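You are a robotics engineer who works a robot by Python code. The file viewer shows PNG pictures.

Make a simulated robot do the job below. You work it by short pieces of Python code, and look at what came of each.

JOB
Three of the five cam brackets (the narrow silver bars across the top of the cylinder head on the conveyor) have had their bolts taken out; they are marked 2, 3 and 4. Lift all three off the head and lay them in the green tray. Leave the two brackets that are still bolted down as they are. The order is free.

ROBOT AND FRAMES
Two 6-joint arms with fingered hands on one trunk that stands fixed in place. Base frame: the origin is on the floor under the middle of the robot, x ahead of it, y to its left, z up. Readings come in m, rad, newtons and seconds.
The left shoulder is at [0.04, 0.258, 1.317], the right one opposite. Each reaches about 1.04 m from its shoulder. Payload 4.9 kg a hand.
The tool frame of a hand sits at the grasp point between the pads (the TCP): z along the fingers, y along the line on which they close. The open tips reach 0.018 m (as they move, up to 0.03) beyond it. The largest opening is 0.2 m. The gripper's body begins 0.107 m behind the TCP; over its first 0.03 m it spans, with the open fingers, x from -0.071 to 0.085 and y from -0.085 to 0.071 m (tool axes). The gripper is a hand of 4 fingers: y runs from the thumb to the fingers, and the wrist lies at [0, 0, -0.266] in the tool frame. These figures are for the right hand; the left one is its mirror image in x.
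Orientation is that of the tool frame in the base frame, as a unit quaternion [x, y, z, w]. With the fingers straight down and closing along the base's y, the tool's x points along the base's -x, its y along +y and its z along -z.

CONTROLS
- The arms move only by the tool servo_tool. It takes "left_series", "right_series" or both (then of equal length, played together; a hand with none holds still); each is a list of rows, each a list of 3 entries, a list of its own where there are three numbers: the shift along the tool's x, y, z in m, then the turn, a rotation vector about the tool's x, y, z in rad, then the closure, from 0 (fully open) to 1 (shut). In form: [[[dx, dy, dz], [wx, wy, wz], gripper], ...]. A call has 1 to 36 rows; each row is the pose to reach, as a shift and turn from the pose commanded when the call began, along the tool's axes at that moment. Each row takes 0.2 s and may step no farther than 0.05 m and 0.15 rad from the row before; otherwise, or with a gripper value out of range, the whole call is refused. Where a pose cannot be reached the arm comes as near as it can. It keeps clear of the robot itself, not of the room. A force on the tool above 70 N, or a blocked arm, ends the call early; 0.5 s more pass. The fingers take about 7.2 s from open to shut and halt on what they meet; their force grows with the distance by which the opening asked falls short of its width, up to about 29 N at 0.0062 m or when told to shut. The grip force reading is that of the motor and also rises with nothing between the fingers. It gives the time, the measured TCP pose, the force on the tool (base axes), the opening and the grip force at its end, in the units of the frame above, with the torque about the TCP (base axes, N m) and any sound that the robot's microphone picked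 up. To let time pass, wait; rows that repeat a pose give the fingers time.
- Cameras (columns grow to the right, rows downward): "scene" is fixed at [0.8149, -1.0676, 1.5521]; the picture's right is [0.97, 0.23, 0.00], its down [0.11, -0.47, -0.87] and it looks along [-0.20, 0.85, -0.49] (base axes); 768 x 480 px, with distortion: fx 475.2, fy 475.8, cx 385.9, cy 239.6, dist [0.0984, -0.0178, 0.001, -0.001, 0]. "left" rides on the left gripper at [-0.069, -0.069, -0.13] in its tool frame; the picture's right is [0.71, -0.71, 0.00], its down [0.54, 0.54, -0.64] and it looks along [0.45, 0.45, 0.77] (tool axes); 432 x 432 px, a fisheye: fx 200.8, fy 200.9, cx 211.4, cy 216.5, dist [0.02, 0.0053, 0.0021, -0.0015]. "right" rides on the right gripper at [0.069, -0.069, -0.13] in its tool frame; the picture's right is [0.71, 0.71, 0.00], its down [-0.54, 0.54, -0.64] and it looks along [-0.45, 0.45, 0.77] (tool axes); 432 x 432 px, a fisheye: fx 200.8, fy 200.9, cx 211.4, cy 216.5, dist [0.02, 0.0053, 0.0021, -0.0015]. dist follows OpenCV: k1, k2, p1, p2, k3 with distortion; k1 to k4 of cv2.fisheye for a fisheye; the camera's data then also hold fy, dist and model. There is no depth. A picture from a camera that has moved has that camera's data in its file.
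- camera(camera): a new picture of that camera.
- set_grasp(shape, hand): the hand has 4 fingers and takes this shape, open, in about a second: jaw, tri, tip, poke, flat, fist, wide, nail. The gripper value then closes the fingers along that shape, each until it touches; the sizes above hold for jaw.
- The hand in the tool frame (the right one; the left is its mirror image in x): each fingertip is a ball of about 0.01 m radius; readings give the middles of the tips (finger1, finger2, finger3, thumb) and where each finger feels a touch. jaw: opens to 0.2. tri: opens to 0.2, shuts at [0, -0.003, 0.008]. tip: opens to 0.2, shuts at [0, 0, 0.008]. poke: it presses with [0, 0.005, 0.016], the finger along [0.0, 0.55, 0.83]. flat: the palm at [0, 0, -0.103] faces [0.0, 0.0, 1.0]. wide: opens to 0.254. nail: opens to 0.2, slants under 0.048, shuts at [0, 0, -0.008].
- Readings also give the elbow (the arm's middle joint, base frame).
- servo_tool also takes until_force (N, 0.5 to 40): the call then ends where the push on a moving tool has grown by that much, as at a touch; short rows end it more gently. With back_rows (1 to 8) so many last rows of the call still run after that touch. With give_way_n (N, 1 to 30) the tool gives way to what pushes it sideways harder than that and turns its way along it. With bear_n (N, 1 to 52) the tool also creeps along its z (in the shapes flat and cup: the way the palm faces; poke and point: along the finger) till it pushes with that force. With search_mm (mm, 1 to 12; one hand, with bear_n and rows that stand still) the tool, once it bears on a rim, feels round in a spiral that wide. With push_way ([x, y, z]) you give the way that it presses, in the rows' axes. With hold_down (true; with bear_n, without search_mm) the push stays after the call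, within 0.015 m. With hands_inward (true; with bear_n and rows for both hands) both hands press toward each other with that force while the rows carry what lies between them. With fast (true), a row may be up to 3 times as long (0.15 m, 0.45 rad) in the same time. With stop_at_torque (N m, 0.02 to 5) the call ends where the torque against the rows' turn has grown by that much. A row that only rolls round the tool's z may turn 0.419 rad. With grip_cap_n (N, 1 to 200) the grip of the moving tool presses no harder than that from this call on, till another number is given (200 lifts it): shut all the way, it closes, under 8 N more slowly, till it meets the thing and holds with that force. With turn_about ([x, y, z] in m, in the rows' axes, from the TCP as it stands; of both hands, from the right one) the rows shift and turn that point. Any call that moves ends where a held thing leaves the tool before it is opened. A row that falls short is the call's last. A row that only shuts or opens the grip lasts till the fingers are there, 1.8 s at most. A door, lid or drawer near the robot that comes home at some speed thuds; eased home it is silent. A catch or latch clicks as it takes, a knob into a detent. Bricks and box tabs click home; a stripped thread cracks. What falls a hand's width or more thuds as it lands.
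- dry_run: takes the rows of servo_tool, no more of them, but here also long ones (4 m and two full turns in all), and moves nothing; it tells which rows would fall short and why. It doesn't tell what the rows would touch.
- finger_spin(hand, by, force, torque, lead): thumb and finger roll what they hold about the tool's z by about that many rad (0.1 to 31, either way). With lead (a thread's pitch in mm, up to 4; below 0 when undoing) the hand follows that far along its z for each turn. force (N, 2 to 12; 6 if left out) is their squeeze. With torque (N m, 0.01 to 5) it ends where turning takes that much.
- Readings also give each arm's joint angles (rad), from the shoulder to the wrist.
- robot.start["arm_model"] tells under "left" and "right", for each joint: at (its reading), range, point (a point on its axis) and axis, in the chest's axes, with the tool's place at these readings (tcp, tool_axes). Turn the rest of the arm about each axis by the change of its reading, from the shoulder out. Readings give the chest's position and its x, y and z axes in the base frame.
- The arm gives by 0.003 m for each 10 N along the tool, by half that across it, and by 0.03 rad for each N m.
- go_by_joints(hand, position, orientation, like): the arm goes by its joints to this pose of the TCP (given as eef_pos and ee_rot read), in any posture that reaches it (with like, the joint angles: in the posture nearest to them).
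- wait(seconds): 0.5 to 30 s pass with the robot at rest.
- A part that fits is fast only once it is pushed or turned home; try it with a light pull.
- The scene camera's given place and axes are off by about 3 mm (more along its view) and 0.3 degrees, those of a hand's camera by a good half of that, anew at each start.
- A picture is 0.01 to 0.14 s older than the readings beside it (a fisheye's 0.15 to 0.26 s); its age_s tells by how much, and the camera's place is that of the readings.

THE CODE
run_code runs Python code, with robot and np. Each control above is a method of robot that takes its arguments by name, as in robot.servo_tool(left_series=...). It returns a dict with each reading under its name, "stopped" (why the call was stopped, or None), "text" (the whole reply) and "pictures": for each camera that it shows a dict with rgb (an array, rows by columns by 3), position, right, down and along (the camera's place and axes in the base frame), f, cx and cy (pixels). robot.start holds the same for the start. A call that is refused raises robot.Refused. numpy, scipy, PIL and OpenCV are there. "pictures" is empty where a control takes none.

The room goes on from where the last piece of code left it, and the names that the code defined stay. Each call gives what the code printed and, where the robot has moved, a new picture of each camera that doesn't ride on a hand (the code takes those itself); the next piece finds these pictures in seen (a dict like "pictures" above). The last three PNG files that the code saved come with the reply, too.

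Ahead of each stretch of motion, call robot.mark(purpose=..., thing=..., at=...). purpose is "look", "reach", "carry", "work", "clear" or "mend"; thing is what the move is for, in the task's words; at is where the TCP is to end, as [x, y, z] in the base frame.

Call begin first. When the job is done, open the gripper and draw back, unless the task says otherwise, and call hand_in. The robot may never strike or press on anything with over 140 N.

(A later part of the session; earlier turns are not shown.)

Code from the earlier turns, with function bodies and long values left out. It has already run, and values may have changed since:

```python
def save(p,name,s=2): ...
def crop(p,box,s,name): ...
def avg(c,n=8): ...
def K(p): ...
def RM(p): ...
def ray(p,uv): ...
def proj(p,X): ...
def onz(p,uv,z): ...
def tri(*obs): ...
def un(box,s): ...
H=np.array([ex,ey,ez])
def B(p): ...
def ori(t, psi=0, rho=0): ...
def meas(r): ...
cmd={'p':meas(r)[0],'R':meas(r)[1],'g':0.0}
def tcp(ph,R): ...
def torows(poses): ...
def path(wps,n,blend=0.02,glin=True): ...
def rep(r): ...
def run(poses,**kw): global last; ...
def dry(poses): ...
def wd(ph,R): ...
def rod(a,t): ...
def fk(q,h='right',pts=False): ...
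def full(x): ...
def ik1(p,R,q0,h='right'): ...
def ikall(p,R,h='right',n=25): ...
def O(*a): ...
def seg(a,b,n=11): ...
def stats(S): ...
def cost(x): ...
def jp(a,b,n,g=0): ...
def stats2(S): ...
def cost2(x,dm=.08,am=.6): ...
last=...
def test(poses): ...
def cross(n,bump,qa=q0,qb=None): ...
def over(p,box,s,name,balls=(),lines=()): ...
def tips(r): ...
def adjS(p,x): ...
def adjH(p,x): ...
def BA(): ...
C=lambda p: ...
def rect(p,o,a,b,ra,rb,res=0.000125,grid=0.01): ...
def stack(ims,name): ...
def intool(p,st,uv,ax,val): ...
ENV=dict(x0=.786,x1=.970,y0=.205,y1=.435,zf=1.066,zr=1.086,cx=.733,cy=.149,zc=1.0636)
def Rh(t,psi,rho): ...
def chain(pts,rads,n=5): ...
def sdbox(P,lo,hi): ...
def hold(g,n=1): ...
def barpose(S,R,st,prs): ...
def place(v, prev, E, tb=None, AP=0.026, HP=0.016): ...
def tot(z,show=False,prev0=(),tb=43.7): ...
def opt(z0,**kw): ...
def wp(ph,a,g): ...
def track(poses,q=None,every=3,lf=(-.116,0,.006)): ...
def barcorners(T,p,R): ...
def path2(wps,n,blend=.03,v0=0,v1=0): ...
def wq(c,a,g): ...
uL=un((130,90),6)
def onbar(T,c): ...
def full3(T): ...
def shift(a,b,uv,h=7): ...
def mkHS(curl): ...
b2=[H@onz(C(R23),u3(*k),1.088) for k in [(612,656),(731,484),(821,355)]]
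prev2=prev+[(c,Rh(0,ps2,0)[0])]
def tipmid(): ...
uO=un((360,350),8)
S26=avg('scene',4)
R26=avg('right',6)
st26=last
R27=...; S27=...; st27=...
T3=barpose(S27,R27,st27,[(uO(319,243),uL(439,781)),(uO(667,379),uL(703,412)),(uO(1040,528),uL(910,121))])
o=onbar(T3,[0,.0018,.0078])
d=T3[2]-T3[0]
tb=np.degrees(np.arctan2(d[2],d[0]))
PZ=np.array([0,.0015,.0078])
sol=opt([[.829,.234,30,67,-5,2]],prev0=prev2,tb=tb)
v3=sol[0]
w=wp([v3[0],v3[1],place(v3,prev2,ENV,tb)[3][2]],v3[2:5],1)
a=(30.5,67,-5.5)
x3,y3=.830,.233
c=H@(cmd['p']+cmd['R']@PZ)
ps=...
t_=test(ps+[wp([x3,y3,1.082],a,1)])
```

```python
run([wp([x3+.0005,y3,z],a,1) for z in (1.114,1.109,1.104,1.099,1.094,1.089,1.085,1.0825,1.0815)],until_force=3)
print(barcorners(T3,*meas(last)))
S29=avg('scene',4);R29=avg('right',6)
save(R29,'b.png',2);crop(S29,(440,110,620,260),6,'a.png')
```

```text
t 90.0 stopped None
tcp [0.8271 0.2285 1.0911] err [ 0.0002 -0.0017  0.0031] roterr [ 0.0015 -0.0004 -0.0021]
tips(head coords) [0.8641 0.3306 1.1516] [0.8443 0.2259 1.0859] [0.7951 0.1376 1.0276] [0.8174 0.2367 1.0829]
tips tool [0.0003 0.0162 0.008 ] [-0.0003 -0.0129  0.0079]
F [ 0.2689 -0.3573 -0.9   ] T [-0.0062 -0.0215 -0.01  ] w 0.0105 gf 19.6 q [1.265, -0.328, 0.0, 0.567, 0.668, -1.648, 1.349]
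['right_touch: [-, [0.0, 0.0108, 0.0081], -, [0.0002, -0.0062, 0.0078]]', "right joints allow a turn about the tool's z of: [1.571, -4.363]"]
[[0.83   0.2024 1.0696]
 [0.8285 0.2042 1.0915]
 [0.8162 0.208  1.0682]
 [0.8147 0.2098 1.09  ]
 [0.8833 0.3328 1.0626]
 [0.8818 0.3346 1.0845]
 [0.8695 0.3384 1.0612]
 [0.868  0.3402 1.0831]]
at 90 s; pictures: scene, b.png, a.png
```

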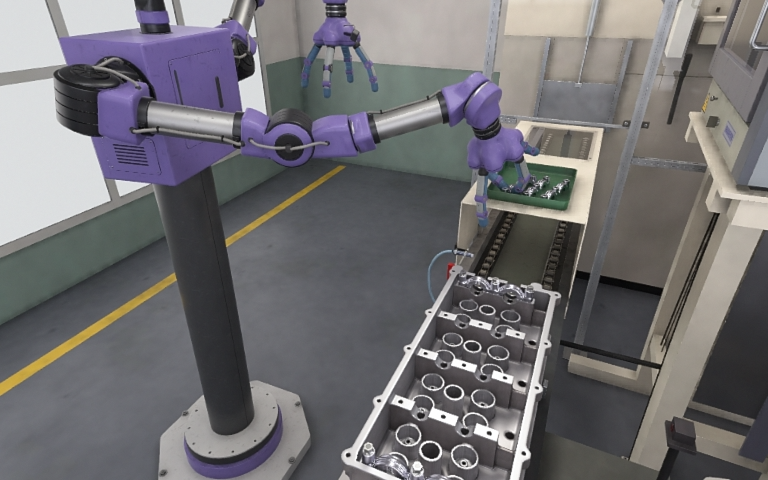

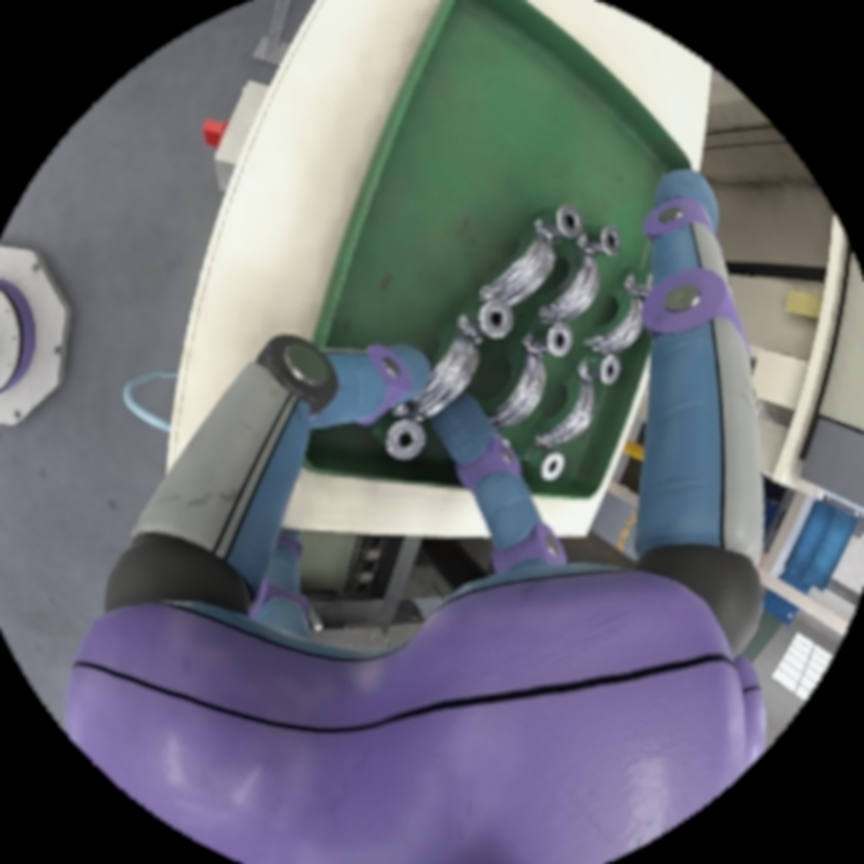

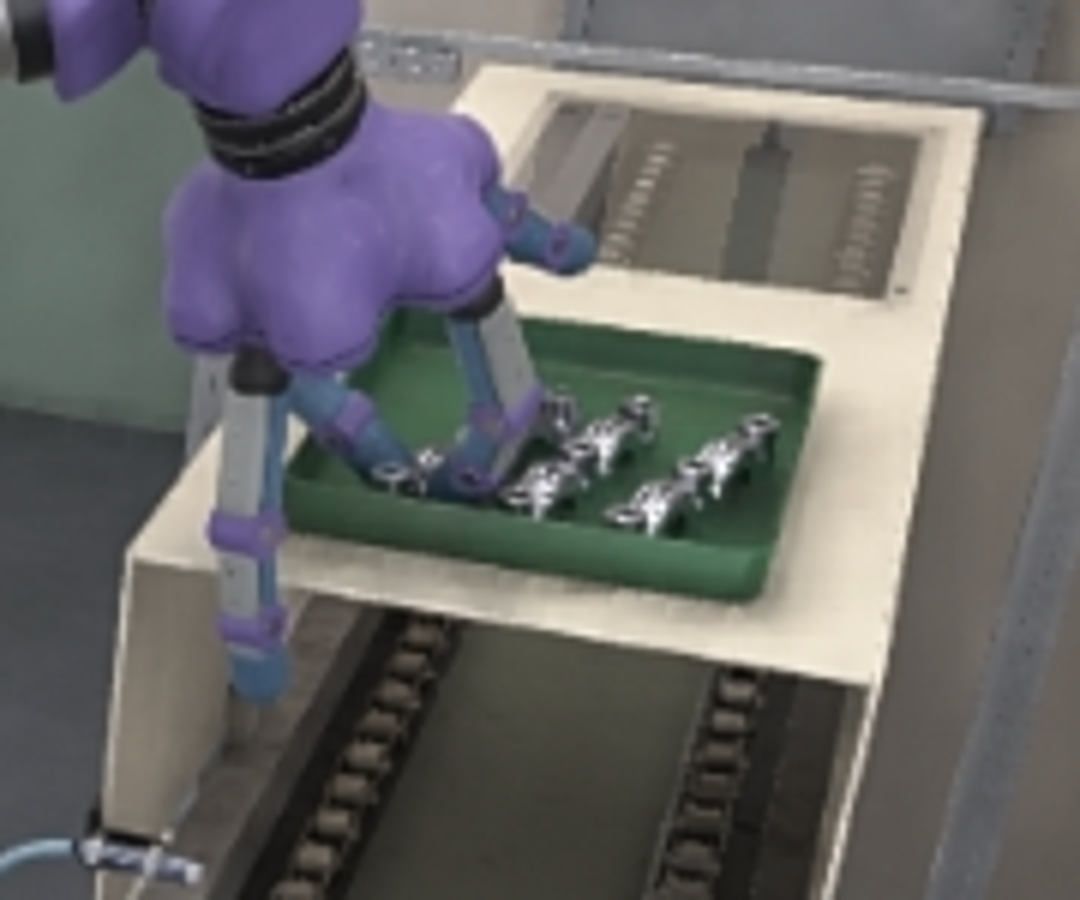

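```python
robot.mark(purpose='clear',thing='last cam bracket in the green tray',at=B([.66,.0,1.26]).tolist())
p0=cmd['p'].copy();R_=cmd['R']
run([(p0+[0,0,dz],R_,g) for dz,g in [(0,.93),(0,.908),(.002,.89),(.003,.89)]])
R30=avg('right',4);save(R30,'c.png',2)
if 'right_touch' not in last and last['right_finger_force']<1:
    pre=[wp([.830,.2325,1.091],a,.89),wp([.829,.230,1.103],a,.89),wp([.826,.223,1.122],a,.87)]
    sv=dict(cmd);cmd.update(p=pre[-1][0],R=pre[-1][1],g=pre[-1][2])
    q=path2([wp([.80,.18,1.19],(33,62,-4),.3),wp([.66,.0,1.26],(45,35,0),.3)],20,v0=1)
    ps=pre+[(p,R,.87-.55*(i+1)/20) for i,(p,R,g) in enumerate(q)]
    cmd.update(sv);t_=test(ps);print(t_)
    if t_=='OK': run(ps)
S31=avg('scene',6)
crop(S31,(450,130,610,240),7,'a.png');crop(S31,(330,250,580,480),4,'b.png')
```

```text
t 91.7 stopped None
tcp [0.8276 0.2303 1.0944] err [0.0006 0.0001 0.0034] roterr [ 0.0015 -0.0004 -0.0021]
tips(head coords) [0.8665 0.3418 1.1777] [0.8493 0.2266 1.0897] [0.7807 0.1068 1.032 ] [0.8118 0.2408 1.0861]
tips tool [0.001  0.0208 0.0084] [-0.0003 -0.0194  0.0073]
F [-0.2951 -0.0542 -0.1   ] T [-0.008  -0.0116  0.01  ] w 0.0217 gf 0.0 q [1.267, -0.328, 0.0, 0.569, 0.672, -1.651, 1.353]
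["right joints allow a turn about the tool's z of: [1.571, -4.363]"]
row 21: joint 5 at its end (1 is at the shoulder); short by
at 92 s; pictures: scene, c.png, a.png, b.png
```

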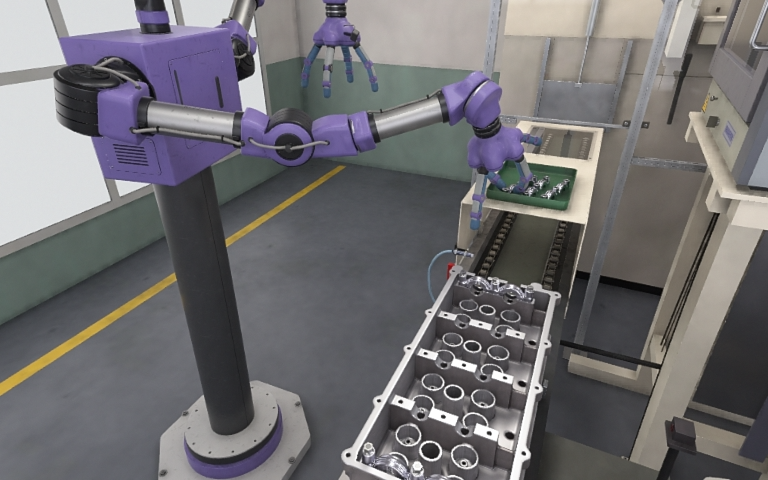

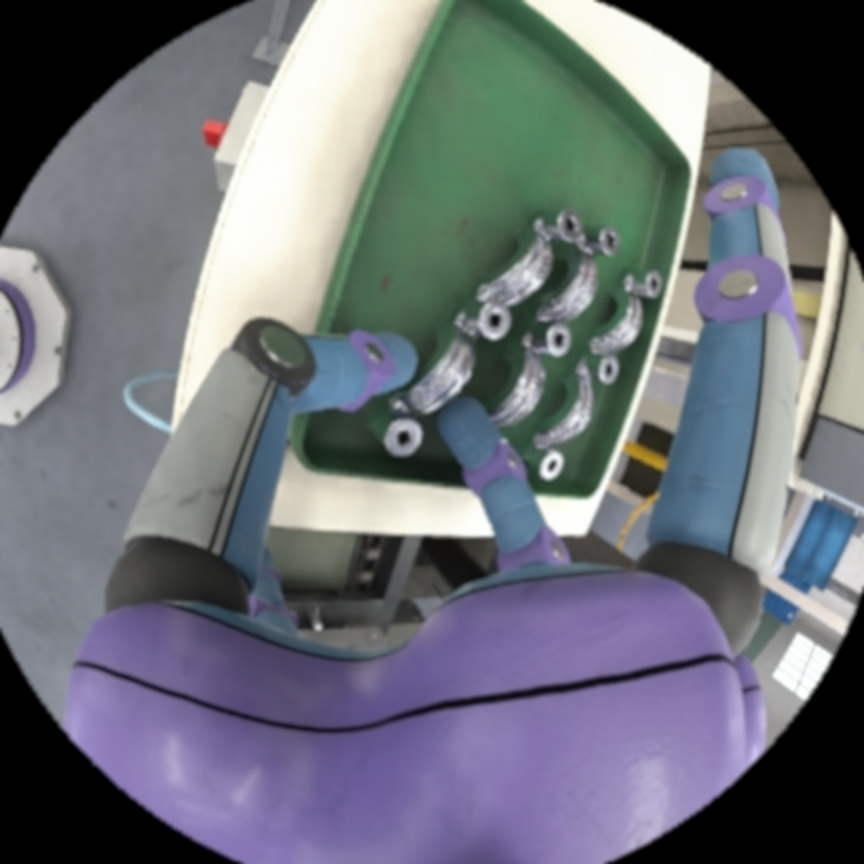

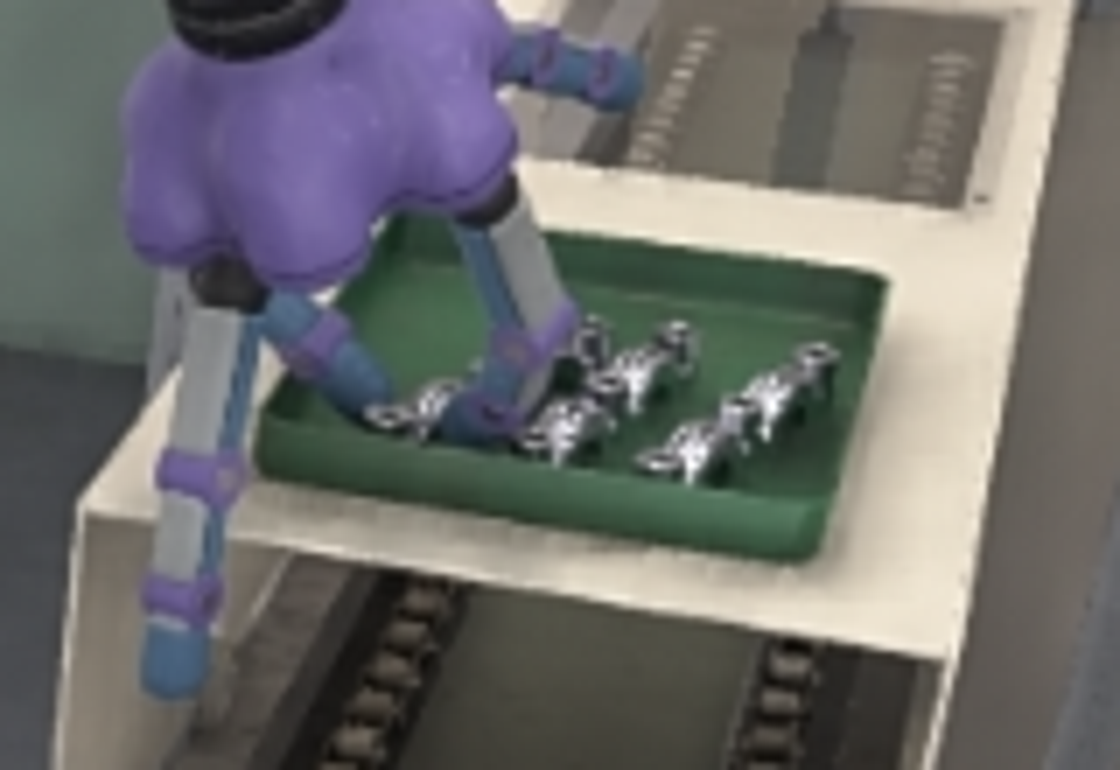

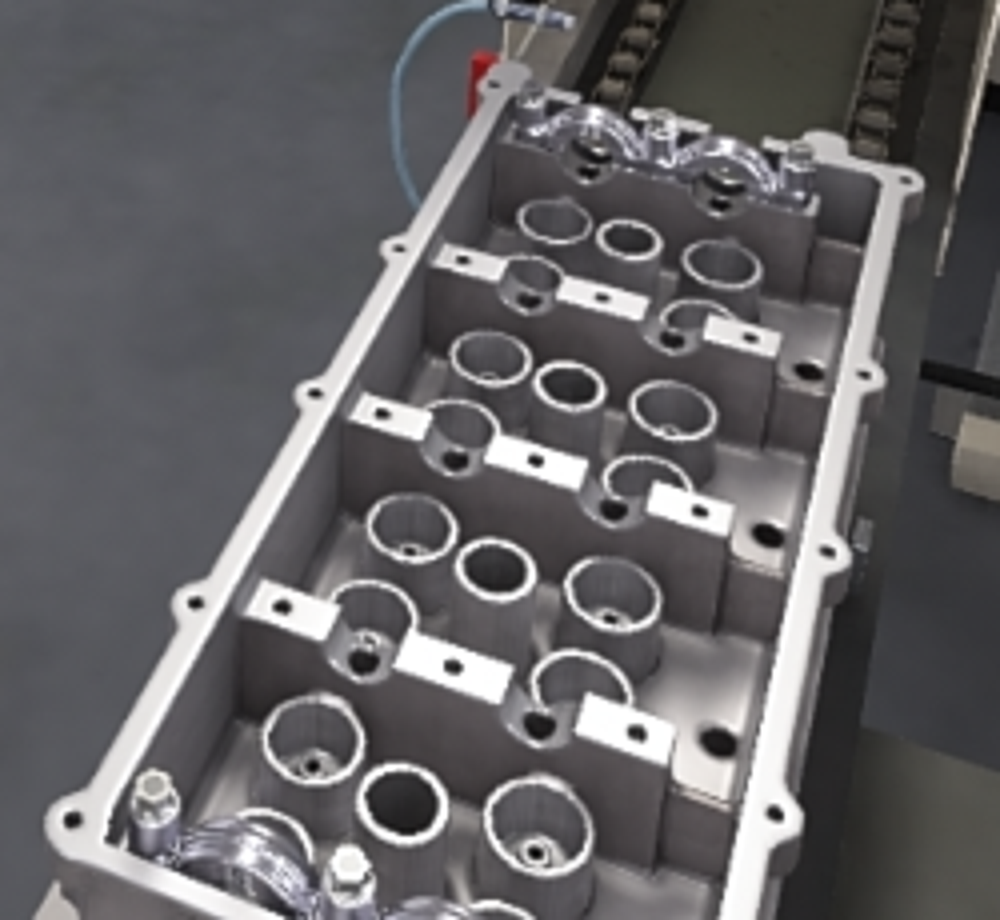

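```python
sv=dict(cmd);cmd.update(p=pre[-1][0],R=pre[-1][1],g=pre[-1][2])
q=path2([wp([.805,.18,1.185],(38,62,-5),.3),wp([.70,.0,1.23],(58,45,-5),.3)],18,v0=1)
ps=pre+[(p,R,.87-.5*(i+1)/18) for i,(p,R,g) in enumerate(q)]
cmd.update(sv);track(ps,lf=(-.144,0,-.012));t_=test(ps);print(t_)
if t_=='OK':
    robot.mark(purpose='clear',thing='cam brackets in the green tray',at=ps[-1][0].tolist())
    run(ps)
S31=avg('scene',6)
crop(S31,(450,130,610,240),7,'a.png');crop(S31,(330,250,580,480),4,'b.png')
```

```text
0 [ 1.28 -0.33  0.    0.56  0.67 -1.66  1.36] 0.0 pinch [0.83  0.232 1.091] low finger [0.781 0.108 1.035]
3 [ 1.22 -0.32  0.    0.79  0.76 -1.85  1.47] 0.0 pinch [0.821 0.213 1.136] low finger [0.771 0.091 1.076]
6 [ 1.09 -0.3   0.    1.11  0.86 -2.01  1.6 ] 0.0 pinch [0.804 0.18  1.175] low finger [0.75  0.066 1.103]
9 [ 0.95 -0.28  0.    1.41  0.94 -2.12  1.71] 0.0 pinch [0.78  0.137 1.195] low finger [0.722 0.033 1.112]
12 [ 0.82 -0.24  0.    1.66  1.01 -2.18  1.79] 0.0 pinch [0.753 0.092 1.207] low finger [ 0.694 -0.003  1.114]
15 [ 0.72 -0.17  0.    1.88  1.08 -2.2   1.87] 0.0 pinch [0.727 0.046 1.218] low finger [ 0.667 -0.037  1.116]
18 [ 0.64 -0.08  0.    2.03  1.15 -2.17  1.94] 0.0 pinch [0.705 0.009 1.228] low finger [ 0.645 -0.065  1.118]
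20 [ 0.62 -0.06  0.    2.06  1.16 -2.15  1.96] 0.0 pinch [ 0.7  -0.    1.23] low finger [ 0.64  -0.072  1.119]
max joint step 0.14106411924226403
OK
t 96.4 stopped None
tcp [ 0.6935 -0.0051  1.2361] err [-0.0005 -0.0017  0.0021] roterr [0.0006 0.002  0.0031]
tips(head coords) [0.732  0.05   1.3668] [ 0.7497 -0.0513  1.2377] [ 0.6377 -0.0744  1.1202] [0.6468 0.0508 1.2255]
tips tool [-0.0003  0.0723  0.0082] [-0.0001 -0.0732  0.008 ]
F [-0.2409 -0.3492  0.3   ] T [-0.0054  0.0295  0.01  ] w 0.1257 gf 0.1 q [0.627, -0.044, 0.0, 2.059, 1.176, -2.154, 1.962]
["right joints allow a turn about the tool's z of: [1.047, -4.887]"]
at 96 s; pictures: scene, a.png, b.png
```

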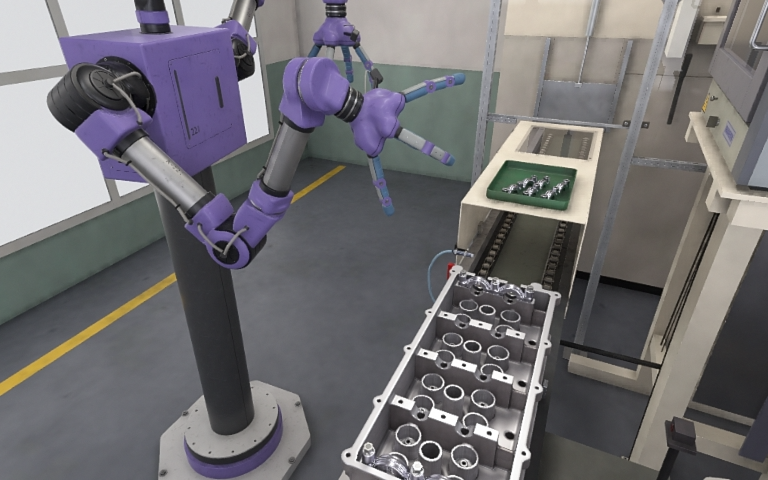

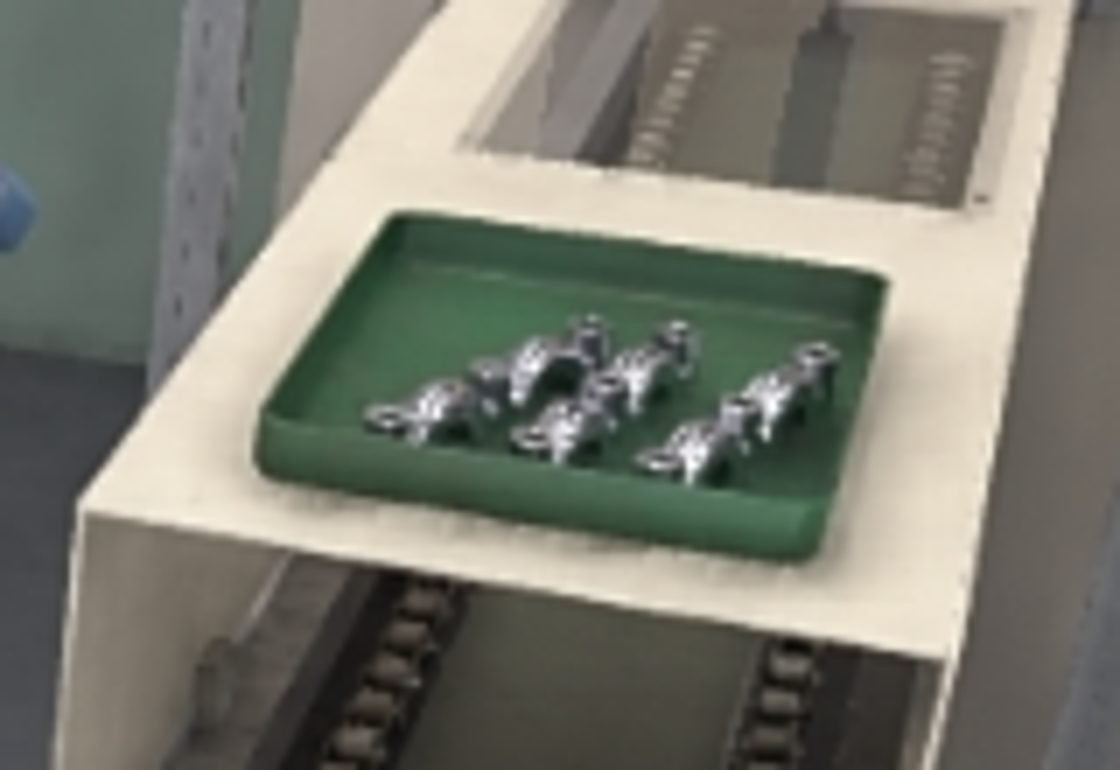

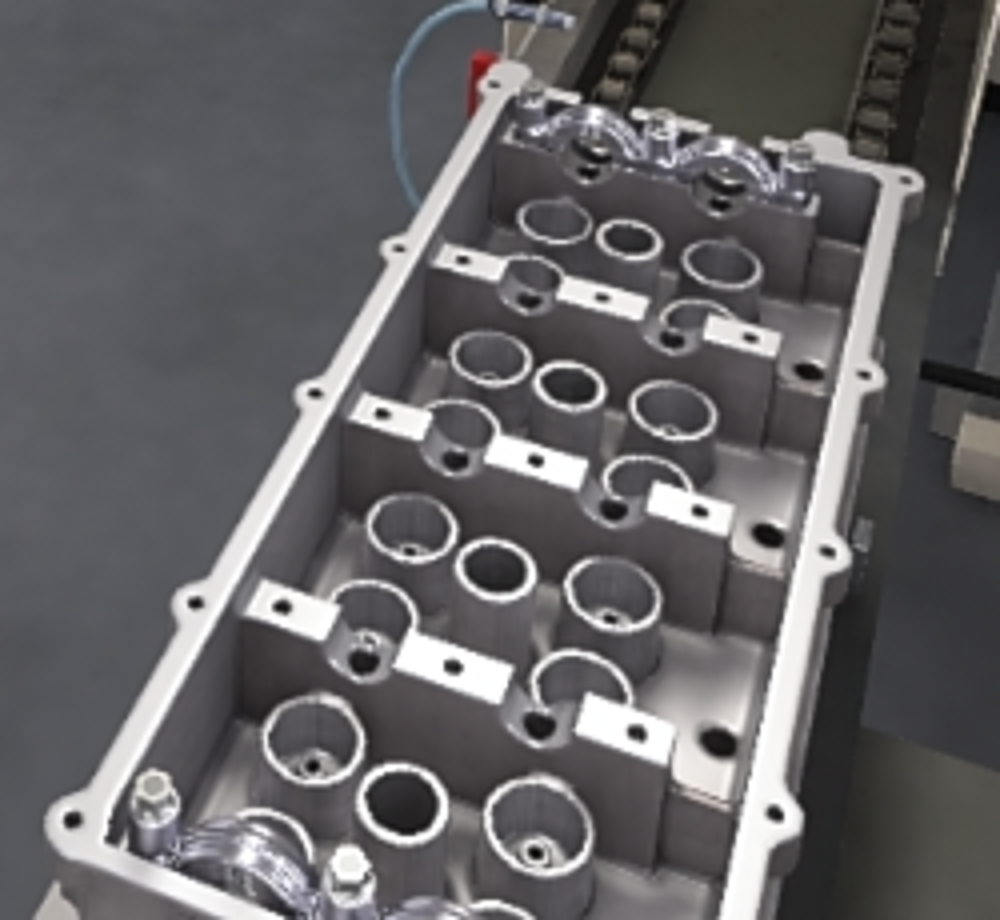

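Request:
hand_in()

```text
Handed in.
```

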